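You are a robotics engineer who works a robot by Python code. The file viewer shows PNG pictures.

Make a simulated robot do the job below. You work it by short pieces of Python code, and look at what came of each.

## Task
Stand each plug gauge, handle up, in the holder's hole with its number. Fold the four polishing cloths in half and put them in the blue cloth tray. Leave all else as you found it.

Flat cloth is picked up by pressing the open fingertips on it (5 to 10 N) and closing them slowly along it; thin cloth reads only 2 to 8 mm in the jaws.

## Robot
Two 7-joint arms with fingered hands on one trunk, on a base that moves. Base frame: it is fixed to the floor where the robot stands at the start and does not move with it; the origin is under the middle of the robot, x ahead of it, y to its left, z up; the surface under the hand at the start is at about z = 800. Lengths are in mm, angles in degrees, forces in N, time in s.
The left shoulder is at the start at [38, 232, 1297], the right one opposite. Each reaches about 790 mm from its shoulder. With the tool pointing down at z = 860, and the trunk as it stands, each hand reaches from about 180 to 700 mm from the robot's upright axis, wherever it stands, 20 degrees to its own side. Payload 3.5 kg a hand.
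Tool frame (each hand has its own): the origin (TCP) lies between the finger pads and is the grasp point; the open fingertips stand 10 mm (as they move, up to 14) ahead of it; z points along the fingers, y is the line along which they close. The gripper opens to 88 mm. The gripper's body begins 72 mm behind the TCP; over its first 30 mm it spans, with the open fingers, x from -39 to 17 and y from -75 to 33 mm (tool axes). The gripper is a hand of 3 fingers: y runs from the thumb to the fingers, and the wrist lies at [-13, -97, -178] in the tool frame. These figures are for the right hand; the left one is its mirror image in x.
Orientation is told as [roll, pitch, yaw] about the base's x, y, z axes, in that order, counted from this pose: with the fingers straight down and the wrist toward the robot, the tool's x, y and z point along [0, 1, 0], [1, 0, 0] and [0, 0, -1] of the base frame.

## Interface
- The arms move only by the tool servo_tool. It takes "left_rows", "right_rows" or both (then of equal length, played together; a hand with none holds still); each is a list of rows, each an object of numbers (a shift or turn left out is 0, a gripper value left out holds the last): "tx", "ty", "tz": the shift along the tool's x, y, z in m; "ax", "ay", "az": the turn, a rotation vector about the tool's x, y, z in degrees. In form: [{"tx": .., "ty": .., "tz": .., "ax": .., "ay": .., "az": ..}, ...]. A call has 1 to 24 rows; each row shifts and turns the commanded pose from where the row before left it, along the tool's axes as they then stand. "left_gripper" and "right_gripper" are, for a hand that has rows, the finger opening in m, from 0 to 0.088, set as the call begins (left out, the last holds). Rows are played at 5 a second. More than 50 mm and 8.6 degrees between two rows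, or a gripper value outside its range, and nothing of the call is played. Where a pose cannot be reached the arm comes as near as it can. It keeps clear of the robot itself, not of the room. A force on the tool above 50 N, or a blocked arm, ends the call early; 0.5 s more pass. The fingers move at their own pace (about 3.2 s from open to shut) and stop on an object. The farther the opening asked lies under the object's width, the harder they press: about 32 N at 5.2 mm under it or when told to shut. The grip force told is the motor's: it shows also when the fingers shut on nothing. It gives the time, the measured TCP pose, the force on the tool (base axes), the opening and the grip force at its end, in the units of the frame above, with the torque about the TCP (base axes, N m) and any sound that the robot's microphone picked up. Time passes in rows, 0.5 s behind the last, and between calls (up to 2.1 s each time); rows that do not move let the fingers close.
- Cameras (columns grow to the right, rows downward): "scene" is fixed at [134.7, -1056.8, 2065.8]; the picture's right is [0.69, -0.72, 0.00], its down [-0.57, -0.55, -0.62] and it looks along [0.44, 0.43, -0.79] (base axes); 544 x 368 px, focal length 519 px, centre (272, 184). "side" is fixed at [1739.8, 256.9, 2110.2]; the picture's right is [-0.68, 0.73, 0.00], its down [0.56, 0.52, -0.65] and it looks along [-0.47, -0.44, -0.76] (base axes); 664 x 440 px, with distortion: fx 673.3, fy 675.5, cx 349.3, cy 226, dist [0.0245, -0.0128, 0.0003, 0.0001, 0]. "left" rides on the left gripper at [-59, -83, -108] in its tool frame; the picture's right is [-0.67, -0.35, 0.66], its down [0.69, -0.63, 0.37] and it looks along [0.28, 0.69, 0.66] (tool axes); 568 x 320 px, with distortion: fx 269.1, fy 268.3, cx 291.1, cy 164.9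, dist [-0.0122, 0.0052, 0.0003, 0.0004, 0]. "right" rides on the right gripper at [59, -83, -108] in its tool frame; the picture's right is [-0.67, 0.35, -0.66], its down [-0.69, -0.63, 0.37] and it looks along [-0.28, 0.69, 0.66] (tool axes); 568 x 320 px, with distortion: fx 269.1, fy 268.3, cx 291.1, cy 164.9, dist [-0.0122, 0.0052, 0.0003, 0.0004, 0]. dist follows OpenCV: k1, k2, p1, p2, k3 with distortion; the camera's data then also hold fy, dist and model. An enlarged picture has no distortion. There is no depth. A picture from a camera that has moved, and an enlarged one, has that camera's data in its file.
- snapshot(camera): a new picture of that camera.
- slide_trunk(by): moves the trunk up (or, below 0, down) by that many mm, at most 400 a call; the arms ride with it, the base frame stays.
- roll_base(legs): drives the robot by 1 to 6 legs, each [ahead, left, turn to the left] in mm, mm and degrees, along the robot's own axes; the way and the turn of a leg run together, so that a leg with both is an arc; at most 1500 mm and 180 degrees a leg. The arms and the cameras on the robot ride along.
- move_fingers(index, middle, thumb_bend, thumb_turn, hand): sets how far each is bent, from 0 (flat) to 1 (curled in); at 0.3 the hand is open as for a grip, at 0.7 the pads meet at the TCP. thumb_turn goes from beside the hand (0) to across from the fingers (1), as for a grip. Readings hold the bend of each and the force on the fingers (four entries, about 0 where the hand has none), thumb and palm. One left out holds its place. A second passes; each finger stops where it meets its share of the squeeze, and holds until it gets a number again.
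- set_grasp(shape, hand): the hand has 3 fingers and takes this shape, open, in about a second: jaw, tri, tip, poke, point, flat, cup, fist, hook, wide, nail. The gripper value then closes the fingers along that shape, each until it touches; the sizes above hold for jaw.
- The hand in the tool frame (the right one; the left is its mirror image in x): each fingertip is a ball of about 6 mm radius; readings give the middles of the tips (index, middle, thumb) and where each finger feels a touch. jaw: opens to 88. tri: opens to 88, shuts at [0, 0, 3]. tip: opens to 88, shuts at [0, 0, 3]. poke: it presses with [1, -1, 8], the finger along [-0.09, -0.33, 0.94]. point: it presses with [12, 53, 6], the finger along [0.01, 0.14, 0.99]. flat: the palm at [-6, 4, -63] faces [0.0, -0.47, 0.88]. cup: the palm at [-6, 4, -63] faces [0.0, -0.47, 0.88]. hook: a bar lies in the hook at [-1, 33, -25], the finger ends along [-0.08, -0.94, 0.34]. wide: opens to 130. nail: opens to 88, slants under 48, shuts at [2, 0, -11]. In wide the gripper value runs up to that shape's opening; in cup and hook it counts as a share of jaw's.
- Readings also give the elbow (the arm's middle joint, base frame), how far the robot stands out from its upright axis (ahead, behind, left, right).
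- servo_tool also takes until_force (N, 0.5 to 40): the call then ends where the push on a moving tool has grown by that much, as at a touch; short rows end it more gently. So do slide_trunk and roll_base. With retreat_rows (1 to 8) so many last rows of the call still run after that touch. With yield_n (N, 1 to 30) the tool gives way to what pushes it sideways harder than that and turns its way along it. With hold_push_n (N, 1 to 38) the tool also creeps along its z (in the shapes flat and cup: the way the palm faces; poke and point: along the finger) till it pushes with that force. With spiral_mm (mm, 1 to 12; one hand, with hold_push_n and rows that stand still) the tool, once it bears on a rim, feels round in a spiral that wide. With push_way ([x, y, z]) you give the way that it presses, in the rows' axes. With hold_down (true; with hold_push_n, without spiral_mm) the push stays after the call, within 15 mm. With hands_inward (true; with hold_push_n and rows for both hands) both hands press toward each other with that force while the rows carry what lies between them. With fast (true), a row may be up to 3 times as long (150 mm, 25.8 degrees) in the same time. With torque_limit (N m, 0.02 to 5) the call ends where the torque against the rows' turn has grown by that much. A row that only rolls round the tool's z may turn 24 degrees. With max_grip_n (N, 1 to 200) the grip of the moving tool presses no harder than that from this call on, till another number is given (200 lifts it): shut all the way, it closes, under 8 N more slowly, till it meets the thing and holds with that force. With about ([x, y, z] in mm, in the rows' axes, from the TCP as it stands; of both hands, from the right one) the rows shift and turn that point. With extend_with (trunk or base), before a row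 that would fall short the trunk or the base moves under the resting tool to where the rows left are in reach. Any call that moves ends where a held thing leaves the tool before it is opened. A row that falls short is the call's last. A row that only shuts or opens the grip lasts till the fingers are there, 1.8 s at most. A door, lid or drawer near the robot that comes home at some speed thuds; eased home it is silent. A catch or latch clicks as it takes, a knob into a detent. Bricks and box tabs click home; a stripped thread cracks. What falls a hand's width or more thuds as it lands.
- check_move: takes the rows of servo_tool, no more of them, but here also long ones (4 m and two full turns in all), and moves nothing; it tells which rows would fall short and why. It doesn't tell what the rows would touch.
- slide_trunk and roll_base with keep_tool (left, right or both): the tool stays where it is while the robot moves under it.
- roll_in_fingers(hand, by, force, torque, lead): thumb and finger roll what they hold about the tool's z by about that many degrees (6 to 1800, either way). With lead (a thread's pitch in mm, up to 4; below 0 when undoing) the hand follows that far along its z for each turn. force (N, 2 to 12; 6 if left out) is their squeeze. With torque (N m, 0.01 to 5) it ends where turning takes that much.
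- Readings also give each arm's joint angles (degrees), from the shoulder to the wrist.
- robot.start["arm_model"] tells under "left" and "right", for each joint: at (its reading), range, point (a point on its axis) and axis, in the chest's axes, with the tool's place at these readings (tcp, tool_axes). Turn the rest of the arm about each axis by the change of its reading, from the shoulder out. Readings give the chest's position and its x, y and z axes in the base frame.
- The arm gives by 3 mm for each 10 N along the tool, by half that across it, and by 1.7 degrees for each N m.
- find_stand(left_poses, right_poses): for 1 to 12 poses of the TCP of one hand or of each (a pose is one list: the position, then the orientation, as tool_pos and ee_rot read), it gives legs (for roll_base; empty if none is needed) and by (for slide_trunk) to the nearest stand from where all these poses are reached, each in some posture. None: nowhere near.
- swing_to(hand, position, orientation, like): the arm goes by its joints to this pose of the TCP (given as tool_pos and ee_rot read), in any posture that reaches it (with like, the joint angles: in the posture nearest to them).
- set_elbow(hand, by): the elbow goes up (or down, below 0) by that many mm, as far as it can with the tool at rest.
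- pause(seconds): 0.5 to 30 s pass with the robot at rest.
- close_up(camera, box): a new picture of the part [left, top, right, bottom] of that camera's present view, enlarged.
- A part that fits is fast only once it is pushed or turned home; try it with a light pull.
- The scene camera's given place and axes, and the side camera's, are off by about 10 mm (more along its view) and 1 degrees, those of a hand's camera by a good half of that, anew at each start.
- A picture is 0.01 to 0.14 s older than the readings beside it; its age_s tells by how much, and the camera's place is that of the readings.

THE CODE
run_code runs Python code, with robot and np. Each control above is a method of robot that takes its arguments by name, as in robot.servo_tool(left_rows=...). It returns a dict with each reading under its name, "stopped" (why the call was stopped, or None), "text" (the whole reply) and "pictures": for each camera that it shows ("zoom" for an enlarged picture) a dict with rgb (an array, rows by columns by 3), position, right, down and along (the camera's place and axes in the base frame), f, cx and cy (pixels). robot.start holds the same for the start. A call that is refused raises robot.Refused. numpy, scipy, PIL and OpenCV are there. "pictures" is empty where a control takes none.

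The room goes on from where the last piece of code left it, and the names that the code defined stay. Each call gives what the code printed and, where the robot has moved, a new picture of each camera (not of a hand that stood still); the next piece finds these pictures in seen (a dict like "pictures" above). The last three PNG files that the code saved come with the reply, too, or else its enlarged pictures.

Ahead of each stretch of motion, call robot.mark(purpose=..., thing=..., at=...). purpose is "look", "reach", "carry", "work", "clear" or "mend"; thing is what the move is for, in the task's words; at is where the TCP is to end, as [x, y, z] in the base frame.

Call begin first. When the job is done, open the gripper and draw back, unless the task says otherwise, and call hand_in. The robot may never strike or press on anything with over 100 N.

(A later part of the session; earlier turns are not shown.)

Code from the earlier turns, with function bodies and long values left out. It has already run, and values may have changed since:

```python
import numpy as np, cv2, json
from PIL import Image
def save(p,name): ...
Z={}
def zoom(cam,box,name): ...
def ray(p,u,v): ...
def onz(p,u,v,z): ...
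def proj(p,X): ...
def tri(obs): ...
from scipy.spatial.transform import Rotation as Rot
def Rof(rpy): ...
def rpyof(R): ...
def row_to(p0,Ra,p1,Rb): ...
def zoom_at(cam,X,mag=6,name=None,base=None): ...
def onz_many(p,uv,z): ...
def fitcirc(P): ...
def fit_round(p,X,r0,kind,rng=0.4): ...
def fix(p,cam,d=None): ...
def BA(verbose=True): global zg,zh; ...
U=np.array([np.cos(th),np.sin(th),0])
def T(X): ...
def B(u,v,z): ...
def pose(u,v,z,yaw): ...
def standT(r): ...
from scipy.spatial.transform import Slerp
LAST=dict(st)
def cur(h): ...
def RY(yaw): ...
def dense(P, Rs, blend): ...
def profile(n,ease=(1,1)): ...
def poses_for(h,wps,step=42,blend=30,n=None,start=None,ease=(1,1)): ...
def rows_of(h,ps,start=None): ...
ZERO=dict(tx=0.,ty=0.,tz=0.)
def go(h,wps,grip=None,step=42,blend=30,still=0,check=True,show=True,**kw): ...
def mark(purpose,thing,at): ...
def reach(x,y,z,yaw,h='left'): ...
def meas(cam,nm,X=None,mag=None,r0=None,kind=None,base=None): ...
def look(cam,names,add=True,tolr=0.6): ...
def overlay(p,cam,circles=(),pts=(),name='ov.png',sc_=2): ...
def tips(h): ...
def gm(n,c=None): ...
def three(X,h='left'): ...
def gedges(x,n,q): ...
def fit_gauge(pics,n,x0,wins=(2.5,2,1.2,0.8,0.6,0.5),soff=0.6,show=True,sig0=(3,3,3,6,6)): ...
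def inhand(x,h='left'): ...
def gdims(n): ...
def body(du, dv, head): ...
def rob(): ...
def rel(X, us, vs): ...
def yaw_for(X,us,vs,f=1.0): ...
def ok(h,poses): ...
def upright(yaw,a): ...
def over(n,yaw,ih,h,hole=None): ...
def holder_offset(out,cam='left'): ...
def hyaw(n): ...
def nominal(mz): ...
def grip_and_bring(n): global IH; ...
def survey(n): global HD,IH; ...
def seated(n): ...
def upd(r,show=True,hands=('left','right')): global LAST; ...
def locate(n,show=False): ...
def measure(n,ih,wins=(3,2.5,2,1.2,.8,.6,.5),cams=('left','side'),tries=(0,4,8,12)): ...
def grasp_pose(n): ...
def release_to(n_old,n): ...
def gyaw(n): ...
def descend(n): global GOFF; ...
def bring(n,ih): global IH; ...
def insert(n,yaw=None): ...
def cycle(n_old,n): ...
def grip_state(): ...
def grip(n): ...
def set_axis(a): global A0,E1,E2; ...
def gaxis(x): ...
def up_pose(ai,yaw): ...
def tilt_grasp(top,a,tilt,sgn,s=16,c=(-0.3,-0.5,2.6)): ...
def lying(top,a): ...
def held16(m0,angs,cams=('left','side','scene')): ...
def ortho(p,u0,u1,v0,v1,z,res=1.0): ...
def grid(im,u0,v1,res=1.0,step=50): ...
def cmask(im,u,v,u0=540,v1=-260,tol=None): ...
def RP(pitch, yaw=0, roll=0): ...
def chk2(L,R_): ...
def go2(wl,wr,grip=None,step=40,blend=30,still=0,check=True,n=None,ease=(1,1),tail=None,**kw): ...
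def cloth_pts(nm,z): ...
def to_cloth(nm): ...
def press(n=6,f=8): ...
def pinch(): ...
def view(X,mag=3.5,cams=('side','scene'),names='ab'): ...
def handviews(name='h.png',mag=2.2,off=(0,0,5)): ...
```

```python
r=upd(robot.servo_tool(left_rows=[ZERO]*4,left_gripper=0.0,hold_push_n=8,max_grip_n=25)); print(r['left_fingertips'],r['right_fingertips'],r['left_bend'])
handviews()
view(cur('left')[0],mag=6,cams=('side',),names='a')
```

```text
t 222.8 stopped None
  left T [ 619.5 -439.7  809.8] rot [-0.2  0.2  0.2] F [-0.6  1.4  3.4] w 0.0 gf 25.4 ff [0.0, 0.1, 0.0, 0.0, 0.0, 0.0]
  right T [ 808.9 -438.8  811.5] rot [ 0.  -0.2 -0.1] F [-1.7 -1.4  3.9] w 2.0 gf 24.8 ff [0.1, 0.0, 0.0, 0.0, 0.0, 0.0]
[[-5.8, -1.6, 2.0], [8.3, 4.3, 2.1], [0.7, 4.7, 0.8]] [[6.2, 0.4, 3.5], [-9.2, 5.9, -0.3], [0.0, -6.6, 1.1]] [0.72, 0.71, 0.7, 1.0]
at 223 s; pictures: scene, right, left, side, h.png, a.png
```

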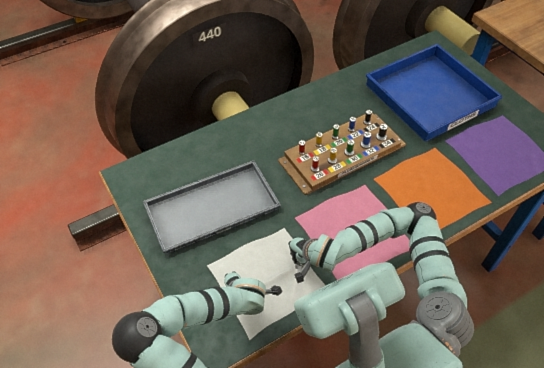

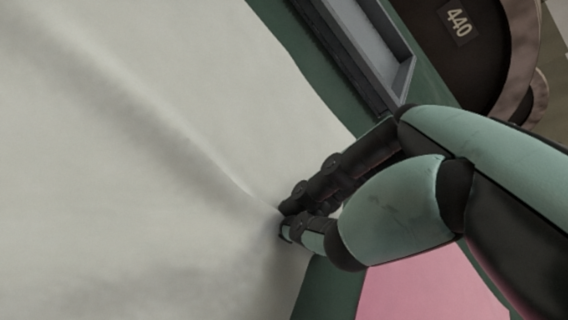

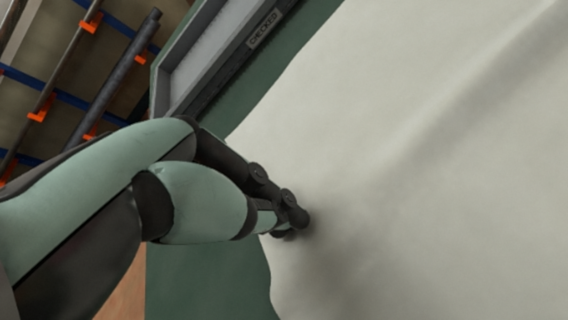

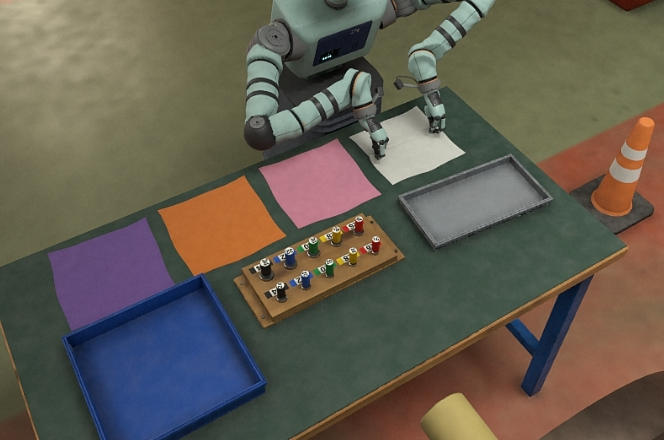

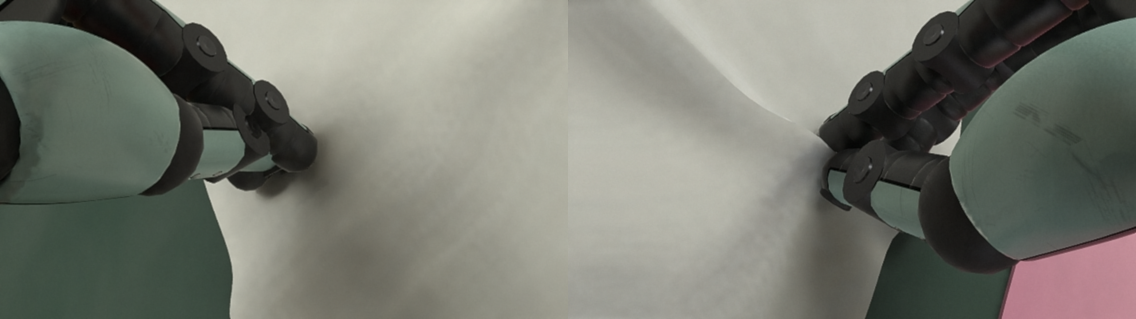

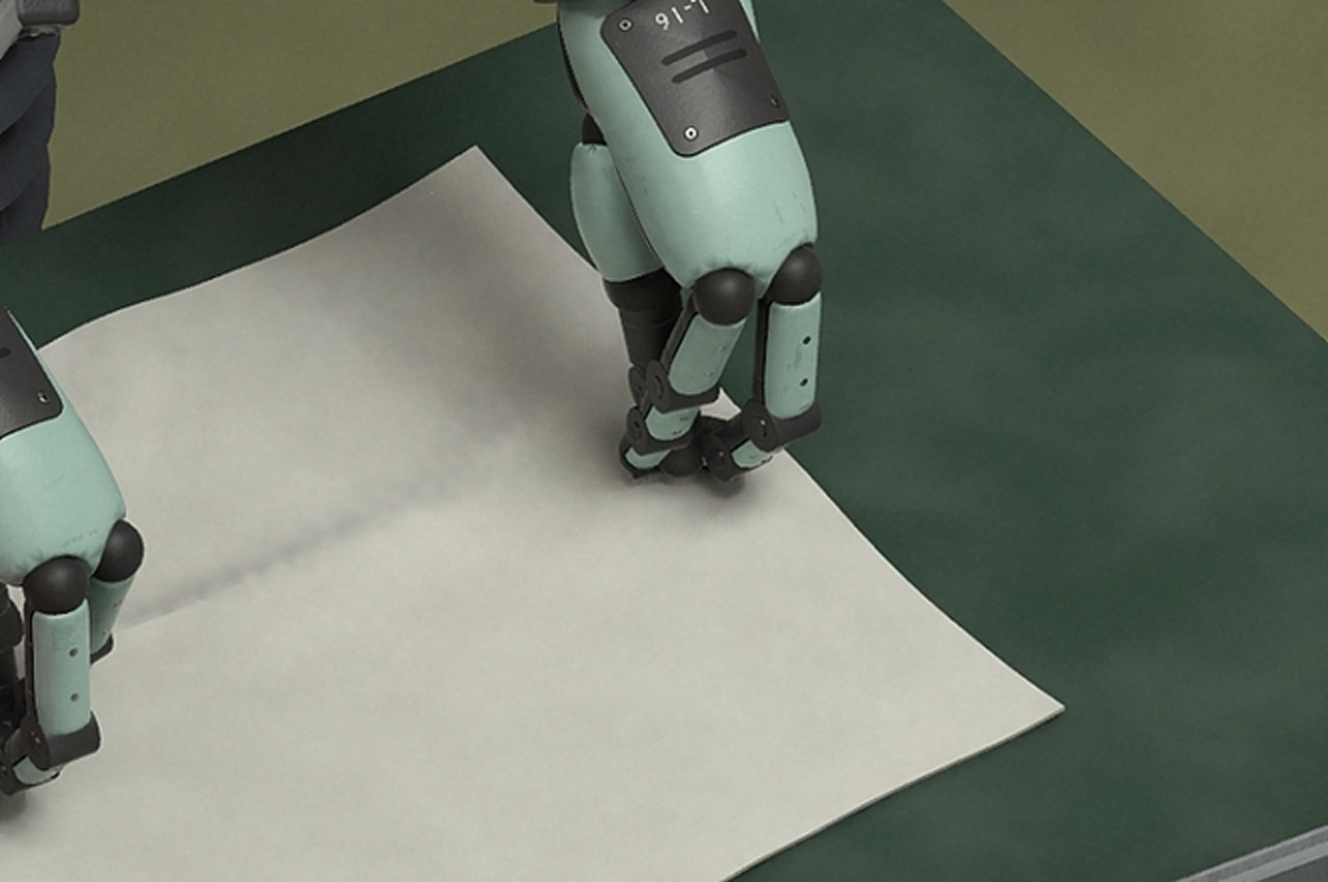

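```python
p,R=cur('left'); mark('mend','white polishing cloth',p)
r=go('left',[(p+[0,0,12],R)],grip=50,step=6,still=7)
handviews(mag=1.6)
view(B(714,-439,820),cams=('side',))
```

```text
t 224.9 stopped None
  left T [ 619.6 -439.6  820.5] rot [-0.1  0.2  0.2] F [-1.5  0.6  0.7] w 50.0 gf 0.1 ff [0.0, 0.0, 0.0, 0.0, 0.0, 0.0]
at 225 s; pictures: scene, left, side, h.png, a.png
```

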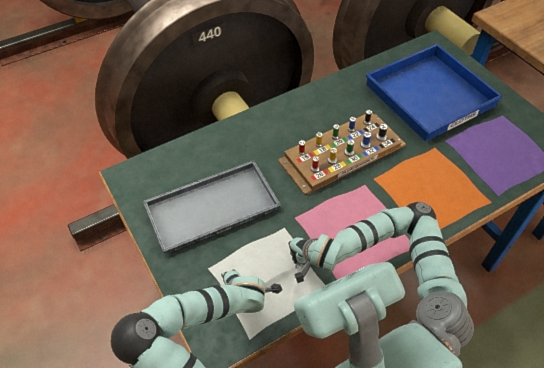

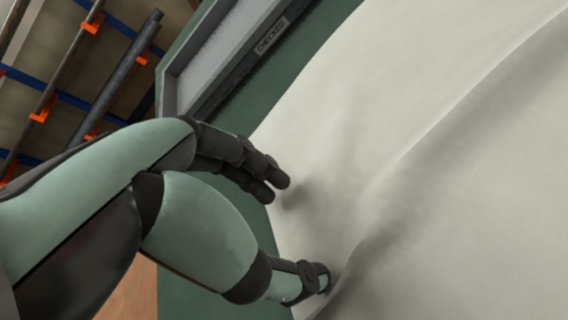

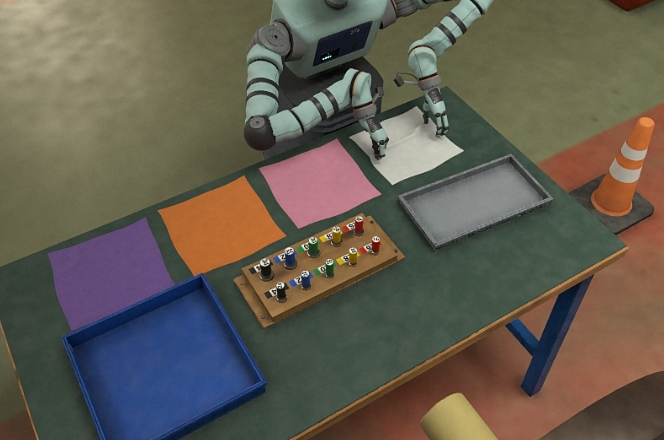

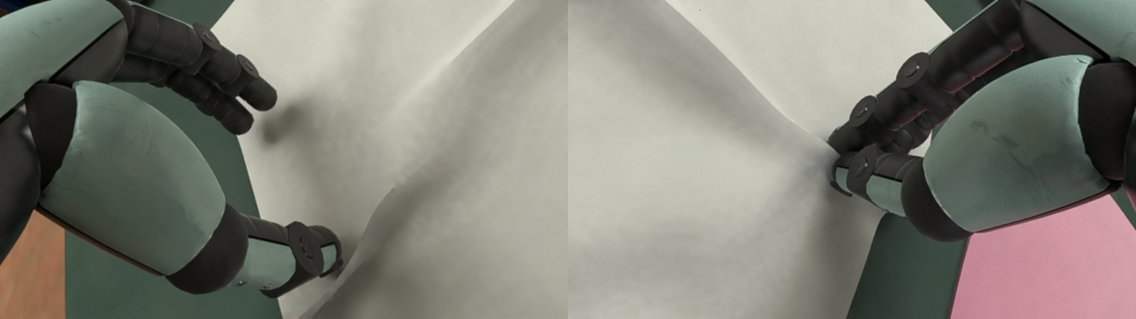

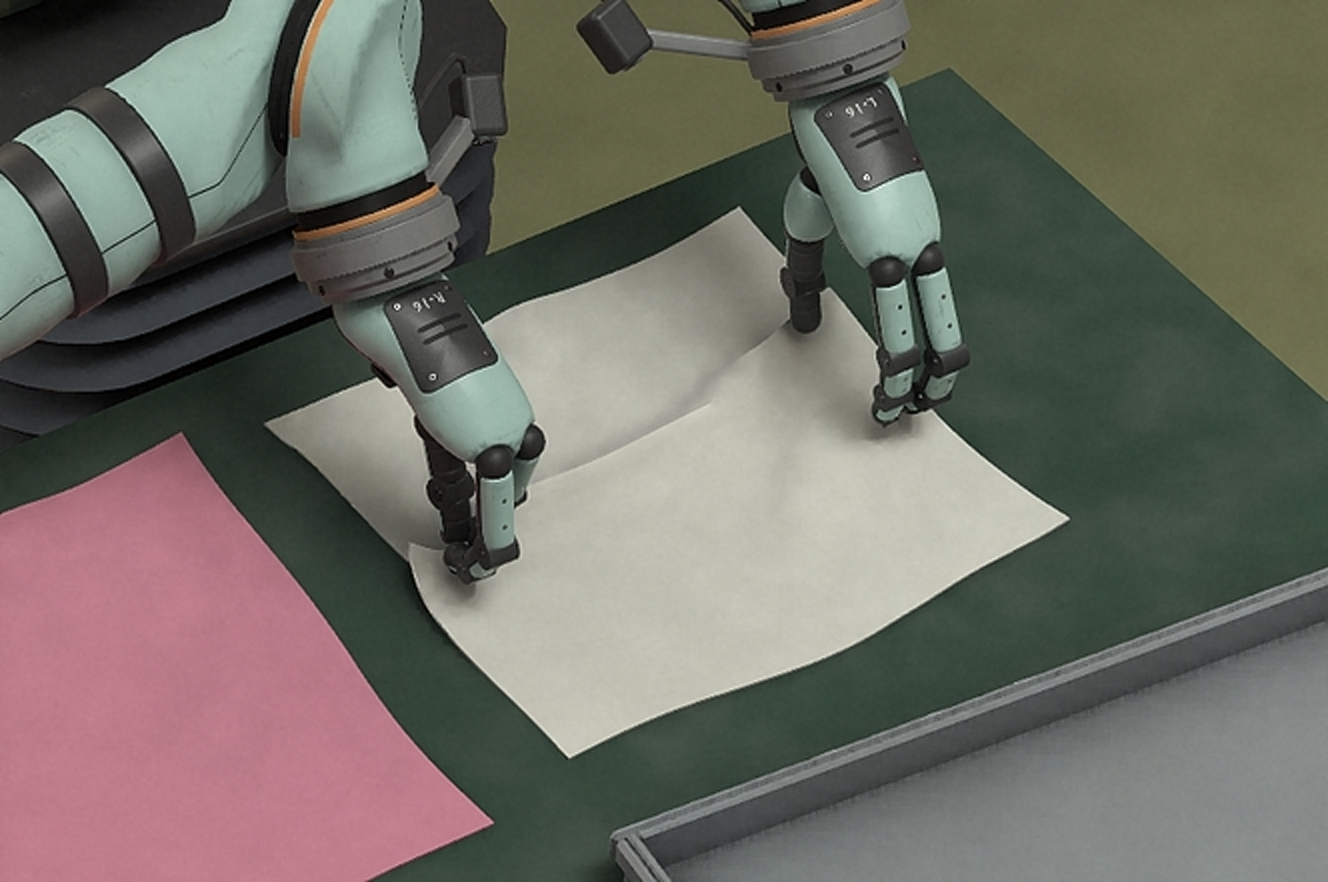

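```python
q=fix(Z['a'],'side')
for nm,(a,b) in dict(NL=(739,208),FL=(1070,519),NR=(265,423),FR=(569,757)).items(): print(nm,T(onz(q,a/2,b/2,801.5)))
for z in (810,815,820): print(z,T(onz(q,829/2,288/2,z)),T(onz(q,783/2,325/2,z)),T(onz(q,710/2,404/2,z)),T(onz(q,410/2,543/2,z)))
pl_=fix(robot.snapshot(camera='left')['pictures']['left'],'left')
pts=[B(600,-470,815),B(620,-465,815),B(650,-455,815),B(680,-440,815)]
print(proj(pl_,pts))
view(cur('left')[0],mag=6,cams=('side',),names='b')
Image.fromarray(cv2.resize(pl_['rgb'],None,fx=2,fy=2,interpolation=cv2.INTER_CUBIC)).save('a.png')
```

```text
NL [ 588.5 -560.6  801.5]
FL [ 587.7 -330.2  801.5]
NR [ 836.1 -550.4  801.5]
FR [ 836.5 -325.4  801.5]
810 [ 593.1 -489.7  810. ] [ 623.6 -480.6  810. ] [ 678.3 -456.2  810. ] [ 829.  -451.1  810. ]
815 [ 597.  -485.2  815. ] [ 627.4 -476.1  815. ] [ 681.8 -451.8  815. ] [ 832.  -446.7  815. ]
820 [ 600.9 -480.6  820. ] [ 631.2 -471.6  820. ] [ 685.4 -447.4  820. ] [ 834.9 -442.4  820. ]
[[290.9 296.1]
 [315.1 263.9]
 [350.1 209.7]
 [379.6 148.5]]
at 225 s; pictures: b.png, a.png
```

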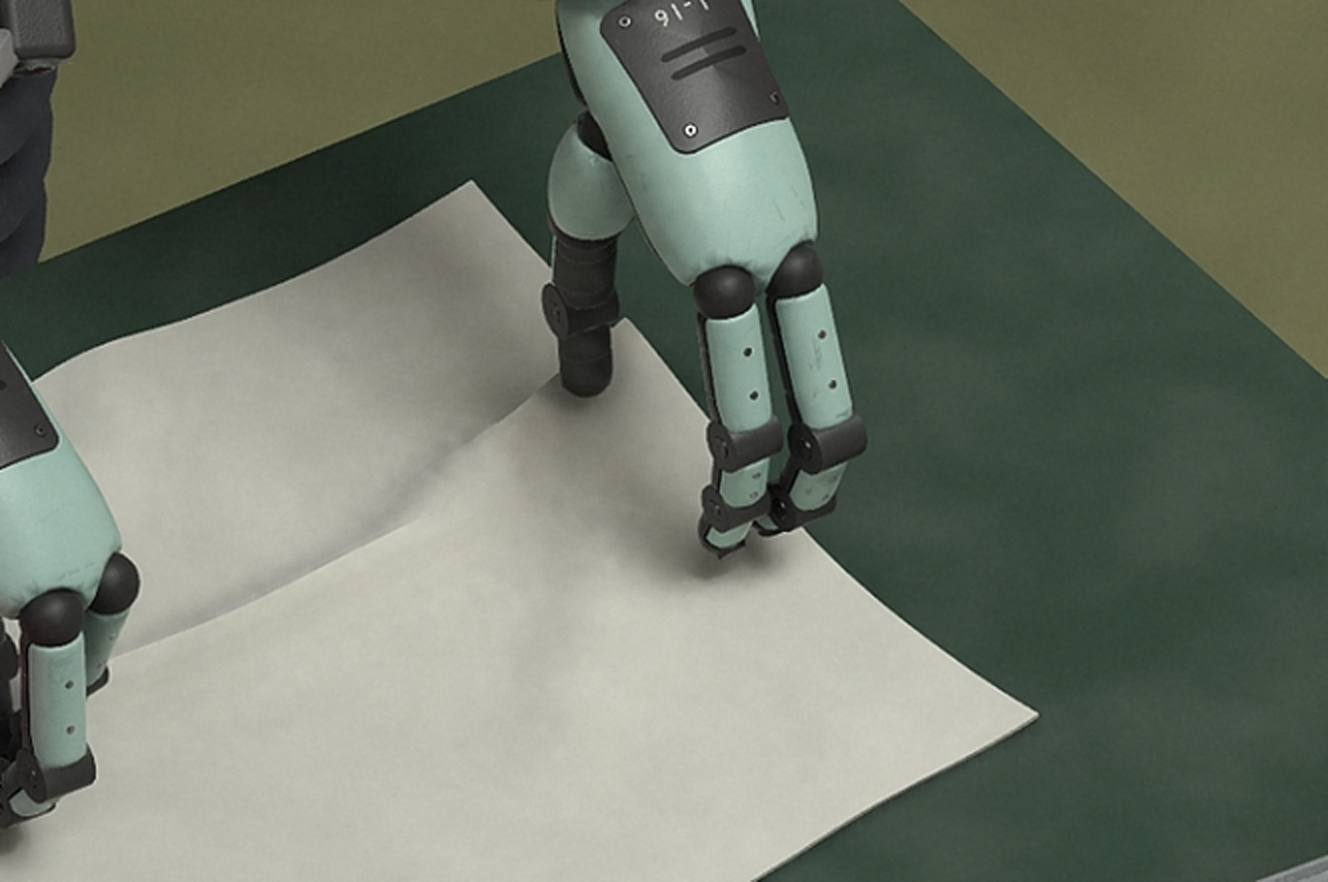

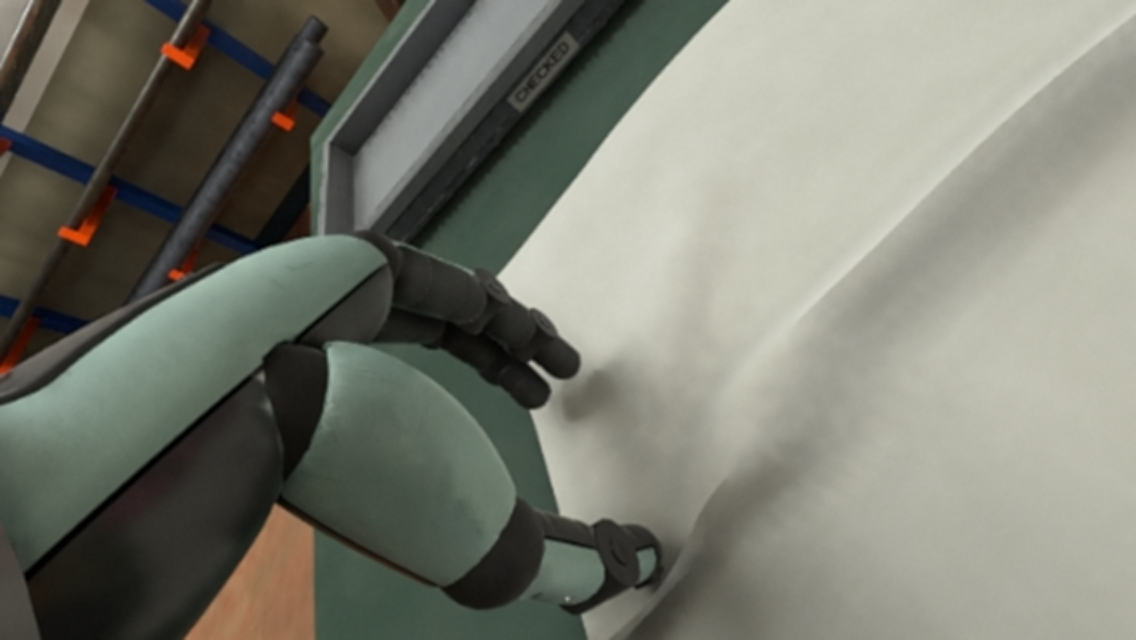

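```python
p,R=cur('left'); q=B(620,-455,812.3); mark('mend','white polishing cloth',q)
r=go('left',[(q+[0,0,3],R),(q,R)],grip=46,step=6,blend=3)
r=upd(robot.servo_tool(left_rows=[ZERO]*6,hold_push_n=11)); print(r['left_fingertips'])
view(B(714,-439,820),cams=('side',))
handviews(mag=1.6)
```

```text
t 226.3 stopped None
  left T [ 619.7 -454.9  812.4] rot [-0.1  0.2  0.2] F [-2.   1.8 -0.5] w 45.2 gf 0.0 ff [0.0, 0.1, 0.0, 0.0, 0.0, 0.0]
t 227.8 stopped None
  left T [ 620.1 -454.7  811.6] rot [-0.2  0.5  0.2] F [-1.   2.8 12.2] w 46.2 gf 0.3 ff [0.1, 0.0, 0.1, 0.1, 0.0, 0.0]
  right T [ 809.3 -438.8  811.6] rot [ 0.  -0.3 -0.1] F [-1.3 -0.8  5.1] w 2.0 gf 24.9 ff [0.0, 0.0, 0.1, 0.0, 0.0, 0.0]
[[-5.3, 29.0, 3.7], [9.2, 29.2, 3.0], [-0.2, -28.6, 3.6]]
at 228 s; pictures: scene, left, side, a.png, h.png
```

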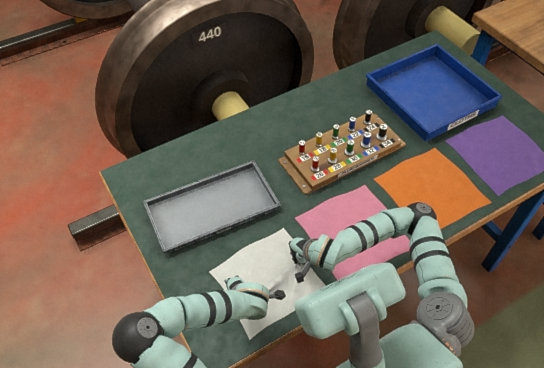

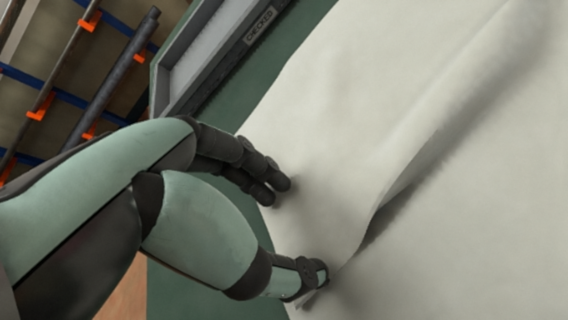

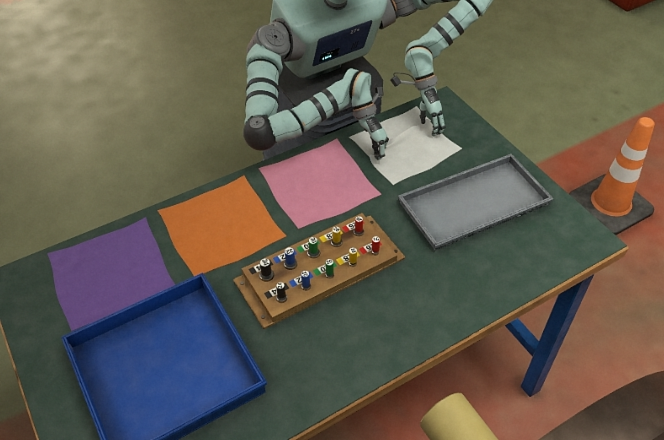

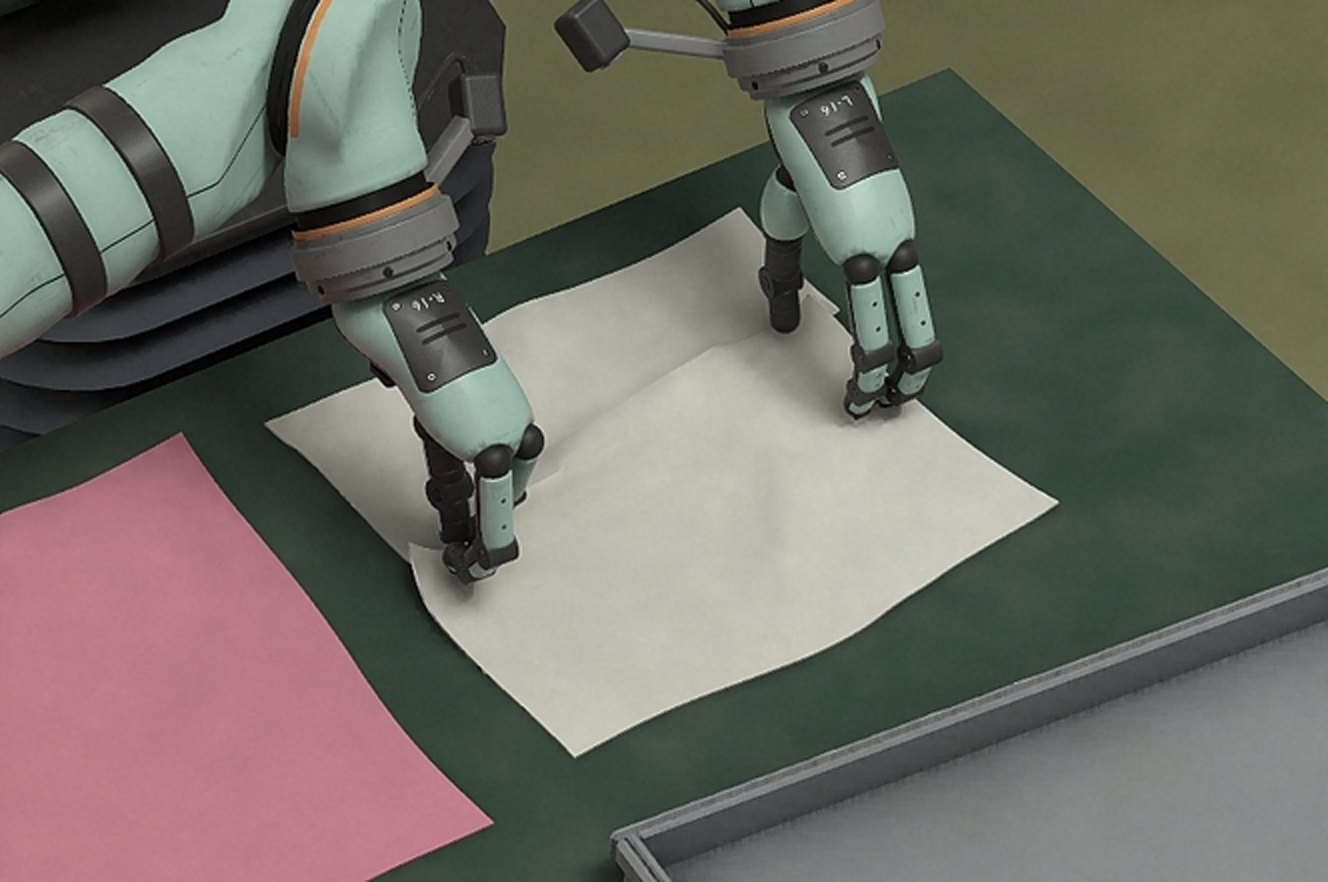

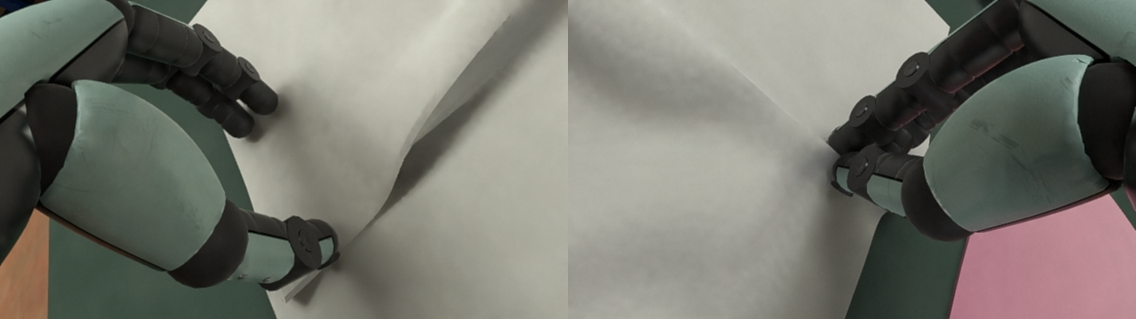

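```python
p,R=cur('left'); Qp=Rot.from_rotvec(-5*U,degrees=True).as_matrix()@R
print('thumb rise',T(Qp@[0,-29,3])-T(Qp@[0,29,3]))
a=p+[0,0,2.2+2.5]; mark('mend','white polishing cloth',a+B(0,26,20))
ps=[(p+[0,0,3],Slerp([0,1],Rot.from_matrix([R,Qp]))(0.5).as_matrix()),(a,Qp)]+[(a+B(0,d,0),Qp) for d in (3,8,14,20,25,27)]+[(a+B(0,27,8),Qp),(a+B(0,24,20),R),(a+B(0,12,24),R)]
r=upd(robot.servo_tool(left_rows=rows_of('left',ps)))
view(B(714,-439,820),cams=('side',)); handviews(mag=1.3)
```

```text
thumb rise [  0.2 -57.7   5.6]
t 230.5 stopped None
  left T [ 619.8 -442.8  836.3] rot [-0.1  0.3 -0. ] F [-2.2  2.4  0.4] w 46.9 gf 0.0 ff [0.0, 0.1, 0.0, 0.0, 0.0, 0.1]
  right T [ 809.2 -438.7  812.5] rot [ 0.  -0.3 -0. ] F [-0.4 -2.6  7.4] w 0.0 gf 25.4 ff [0.0, 0.1, 0.1, 0.0, 0.0, 0.0]
at 230 s; pictures: scene, left, side, a.png, h.png
```

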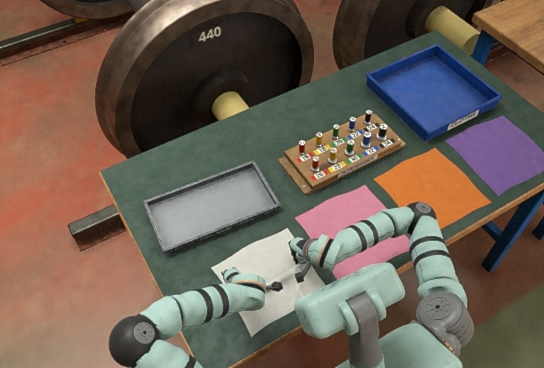

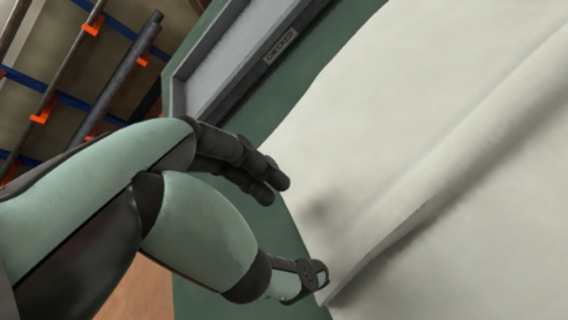

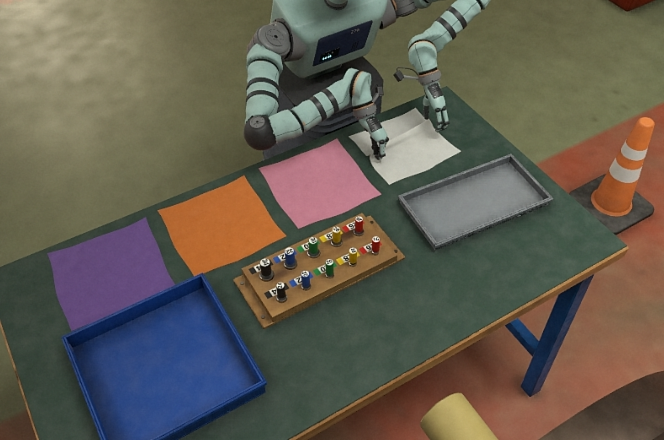

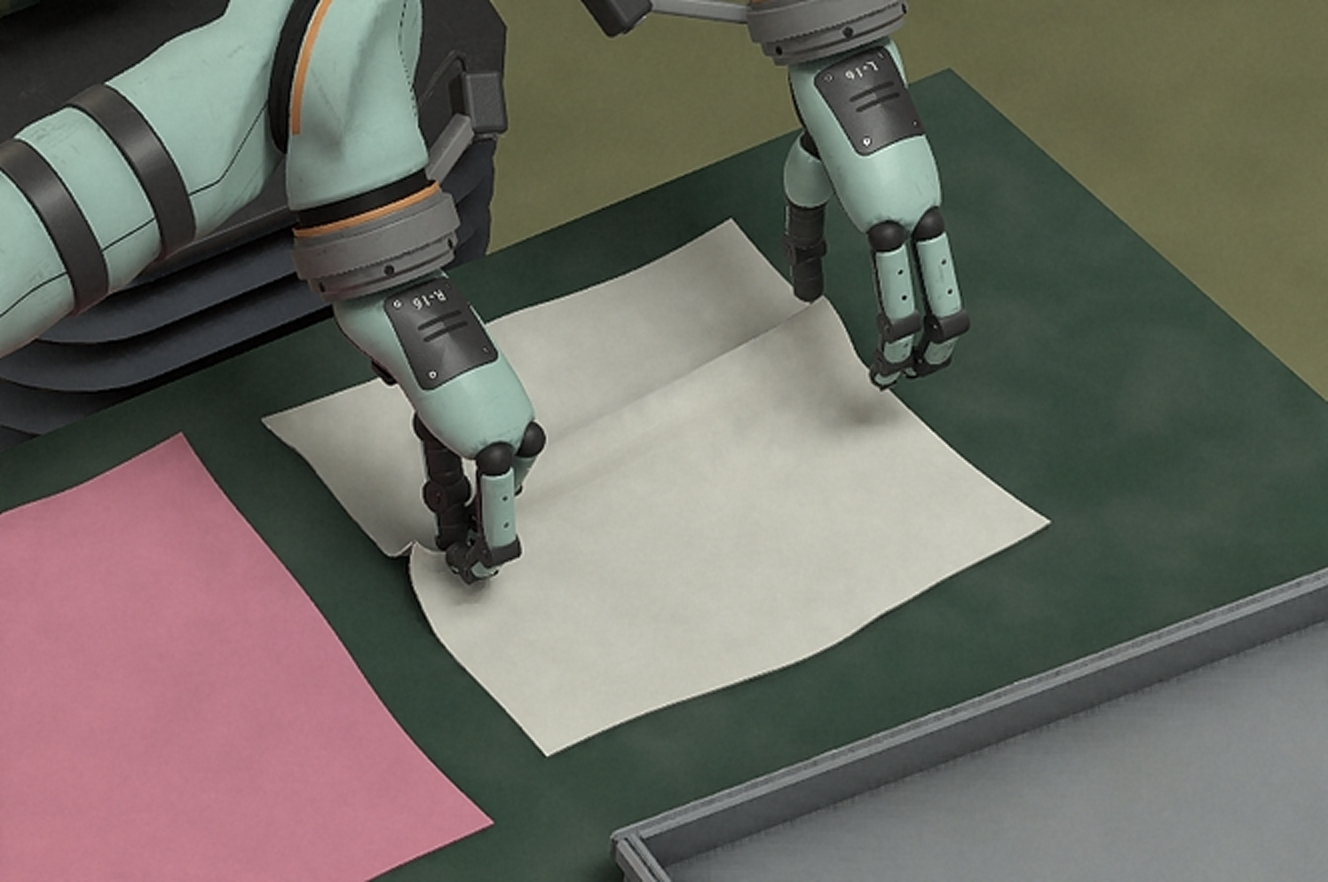

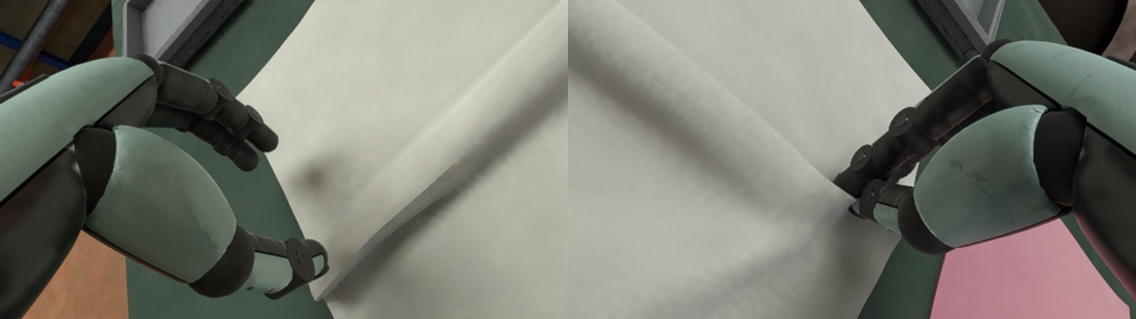

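```python
q=fix(Z['a'],'side')
for nm,(a,b) in dict(NL=(731,219),FL=(1050,522),NR=(262,418),FR=(547,755)).items(): print(nm,T(onz(q,a/2,b/2,801.5)))
pl_=fix(robot.snapshot(camera='left')['pictures']['left'],'left')
X,e=tri([(q,826/2,297/2),(pl_,318,303)]); print('crest at left edge',T(X),e)
for uv in [(330,305),(365,268),(415,232),(480,185)]: print('foot',T(onz(pl_,*uv,801.5)))
Image.fromarray(grid(ortho(pl_,560,760,-540,-340,802,0.25),560,-340,0.25,20)).save('b.png')
print(LAST['right_fingertips'])
```

```text
NL [ 595.8 -556.4  801.5]
FL [ 595.7 -333.   801.5]
NR [ 835.6 -553.7  801.5]
FR [ 843.2 -330.7  801.5]
crest at left edge [ 604.  -478.9  817.3] [0.6, 0.6]
foot [ 601.8 -478.1  801.5]
foot [ 630.7 -473.8  801.5]
foot [ 663.4 -474.8  801.5]
foot [ 700.2 -476.   801.5]
[[4.7, -4.3, 1.2], [-9.4, 7.1, 1.1], [-5.2, -4.8, -0.3]]
at 230 s; pictures: b.png
```

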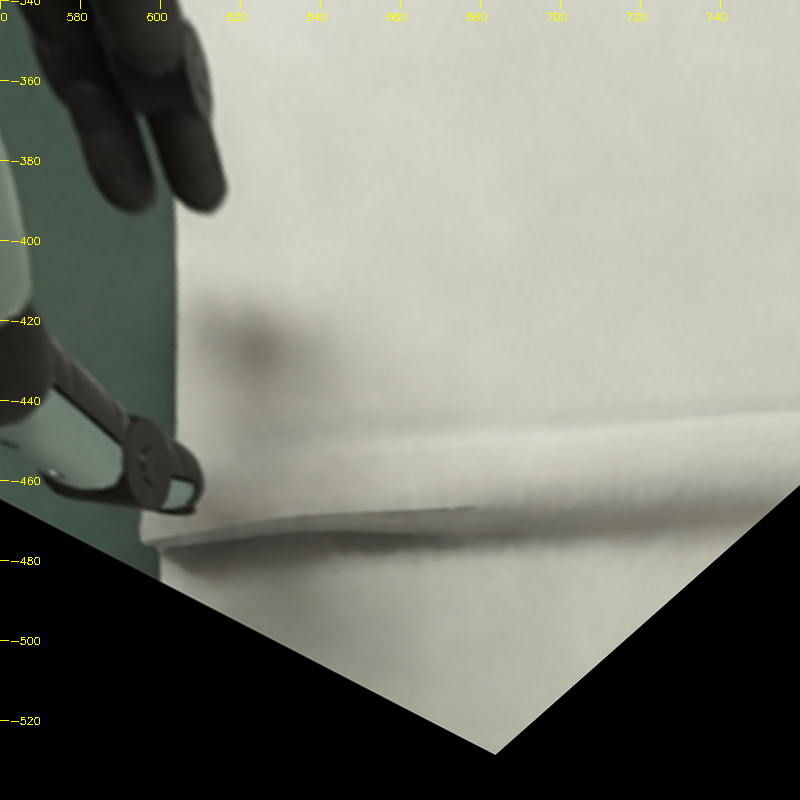

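```python
p,R=cur('left'); q=B(630,-444,812.5); mark('mend','white polishing cloth',q)
r=go('left',[(q+[0,0,24],R),(q,R)],grip=70,step=5,blend=3)
r=upd(robot.servo_tool(left_rows=[ZERO]*5,hold_push_n=11),hands=('left',)); print(r['left_fingertips'])
view(B(714,-439,820),cams=('side',),names='b')
r=upd(robot.servo_tool(left_rows=[ZERO]*16,left_gripper=0.0,hold_push_n=11,max_grip_n=7.5)); print(r['left_fingertips'],r['right_fingertips'])
view(B(714,-439,820),cams=('side',)); handviews(mag=1.6)
```

```text
t 233.3 stopped None
  left T [ 629.8 -443.4  812.6] rot [-0.1  0.4 -0. ] F [1.7 2.  0.5] w 69.4 gf 0.0 ff [0.0, 0.1, 0.0, 0.1, 0.0, 0.0]
t 234.8 stopped None
  left T [ 629.8 -443.5  810.5] rot [ 0.1 -0.6 -0.1] F [-1.4 -0.1 12.9] w 68.3 gf 0.1 ff [0.0, 0.0, 0.1, 0.1, 0.0, 0.0]
[[-4.4, 40.8, 3.1], [8.8, 40.0, 3.2], [0.3, -42.6, 1.8]]
t 239.6 stopped None
  left T [ 630.7 -440.5  809.8] rot [ 0.1 -1.2 -0.2] F [-0.4  8.3 11.3] w 29.9 gf 7.9 ff [0.0, 0.0, 0.1, 0.1, 0.0, 0.0]
  right T [ 809.6 -439.   812.6] rot [ 0.  -0.3 -0.1] F [-0.6 -2.9  7.1] w 0.0 gf 24.5 ff [0.0, 0.0, 0.0, 0.0, 0.1, 0.0]
[[-4.9, 11.5, 2.4], [9.9, 31.9, 3.1], [-0.2, -10.9, 0.9]] [[4.9, -4.7, 0.9], [-9.1, 7.6, 0.8], [-5.2, -4.8, -0.3]]
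at 240 s; pictures: scene, left, side, b.png, a.png, h.png
```

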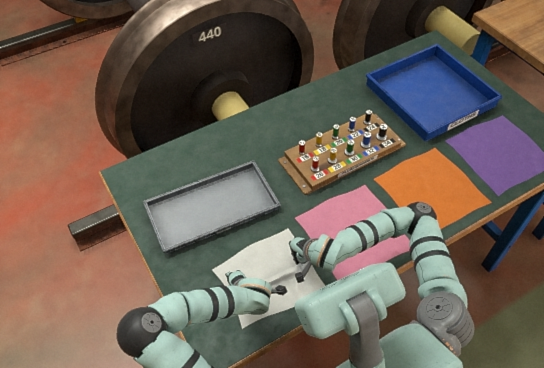

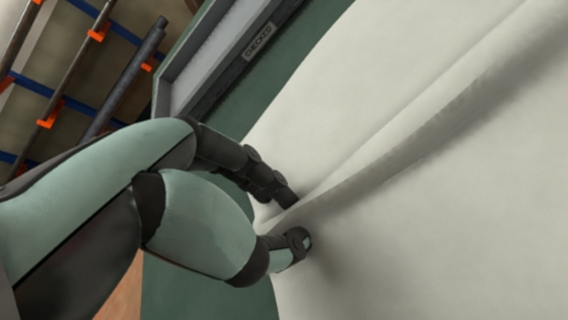

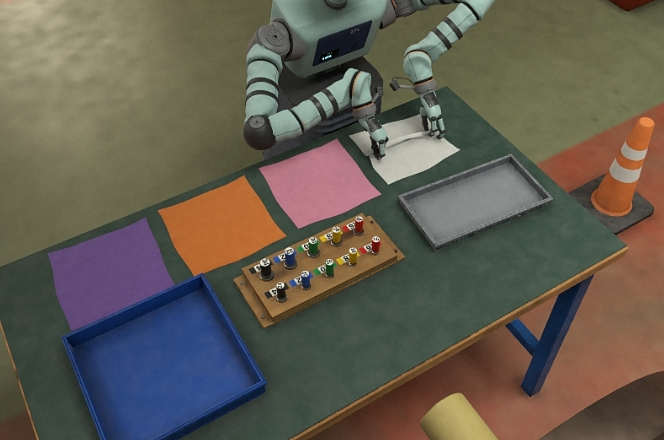

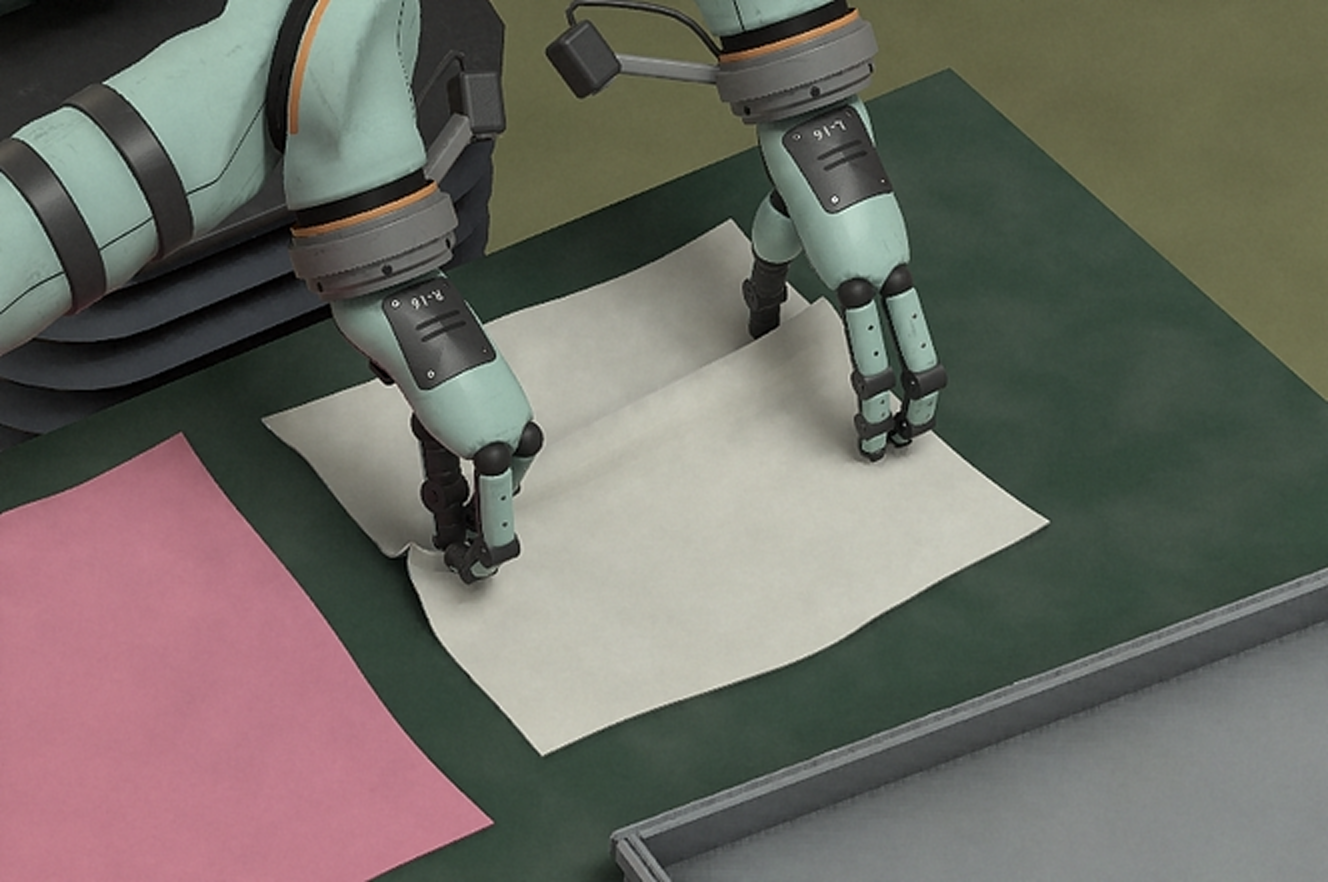

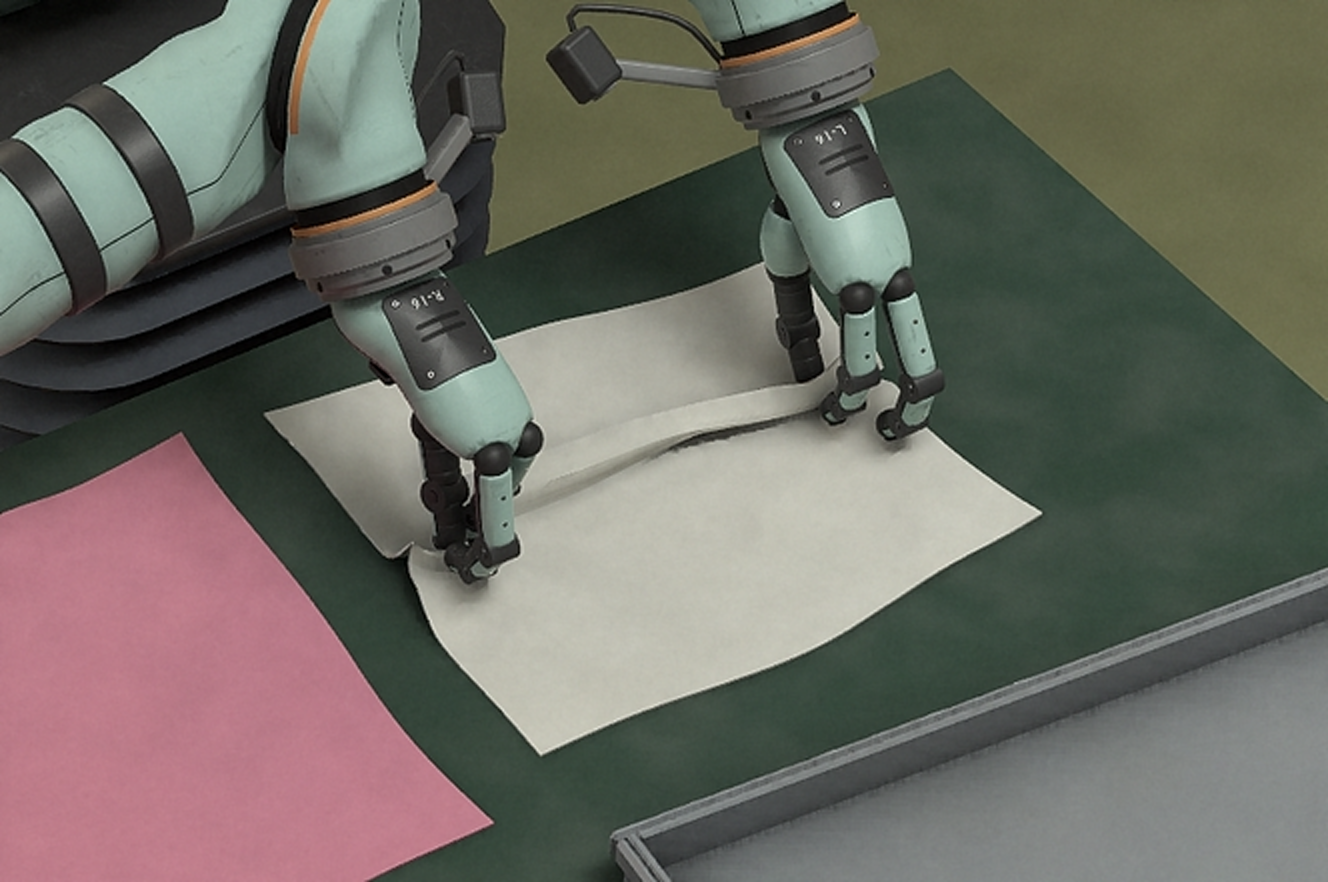

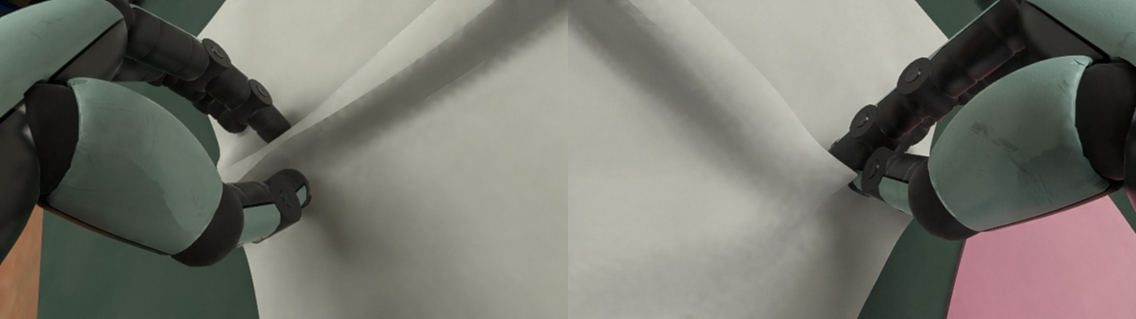

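```python
r=upd(robot.servo_tool(left_rows=[ZERO]*6,left_gripper=0.0,hold_push_n=6,max_grip_n=15)); print(r['left_fingertips'],r['right_fingertips'])
view(B(714,-439,820),cams=('side',)); handviews(mag=1.6)
```

```text
t 241.0 stopped None
  left T [ 630.5 -441.9  810.2] rot [ 0.  -0.5 -0.1] F [0.3 4.8 6.6] w 18.7 gf 15.1 ff [0.0, 0.0, 0.0, 0.1, 0.0, 0.0]
  right T [ 809.4 -439.   812.7] rot [ 0.  -0.3 -0.1] F [-1.  -3.1  6.8] w 0.0 gf 24.6 ff [0.1, 0.0, 0.0, 0.0, 0.1, 0.1]
[[-4.6, 8.0, 1.9], [8.8, 19.1, 1.8], [-0.7, -2.9, -0.5]] [[4.9, -4.7, 0.9], [-9.1, 7.6, 0.8], [-5.2, -4.8, -0.3]]
at 241 s; pictures: scene, left, side, a.png, h.png
```

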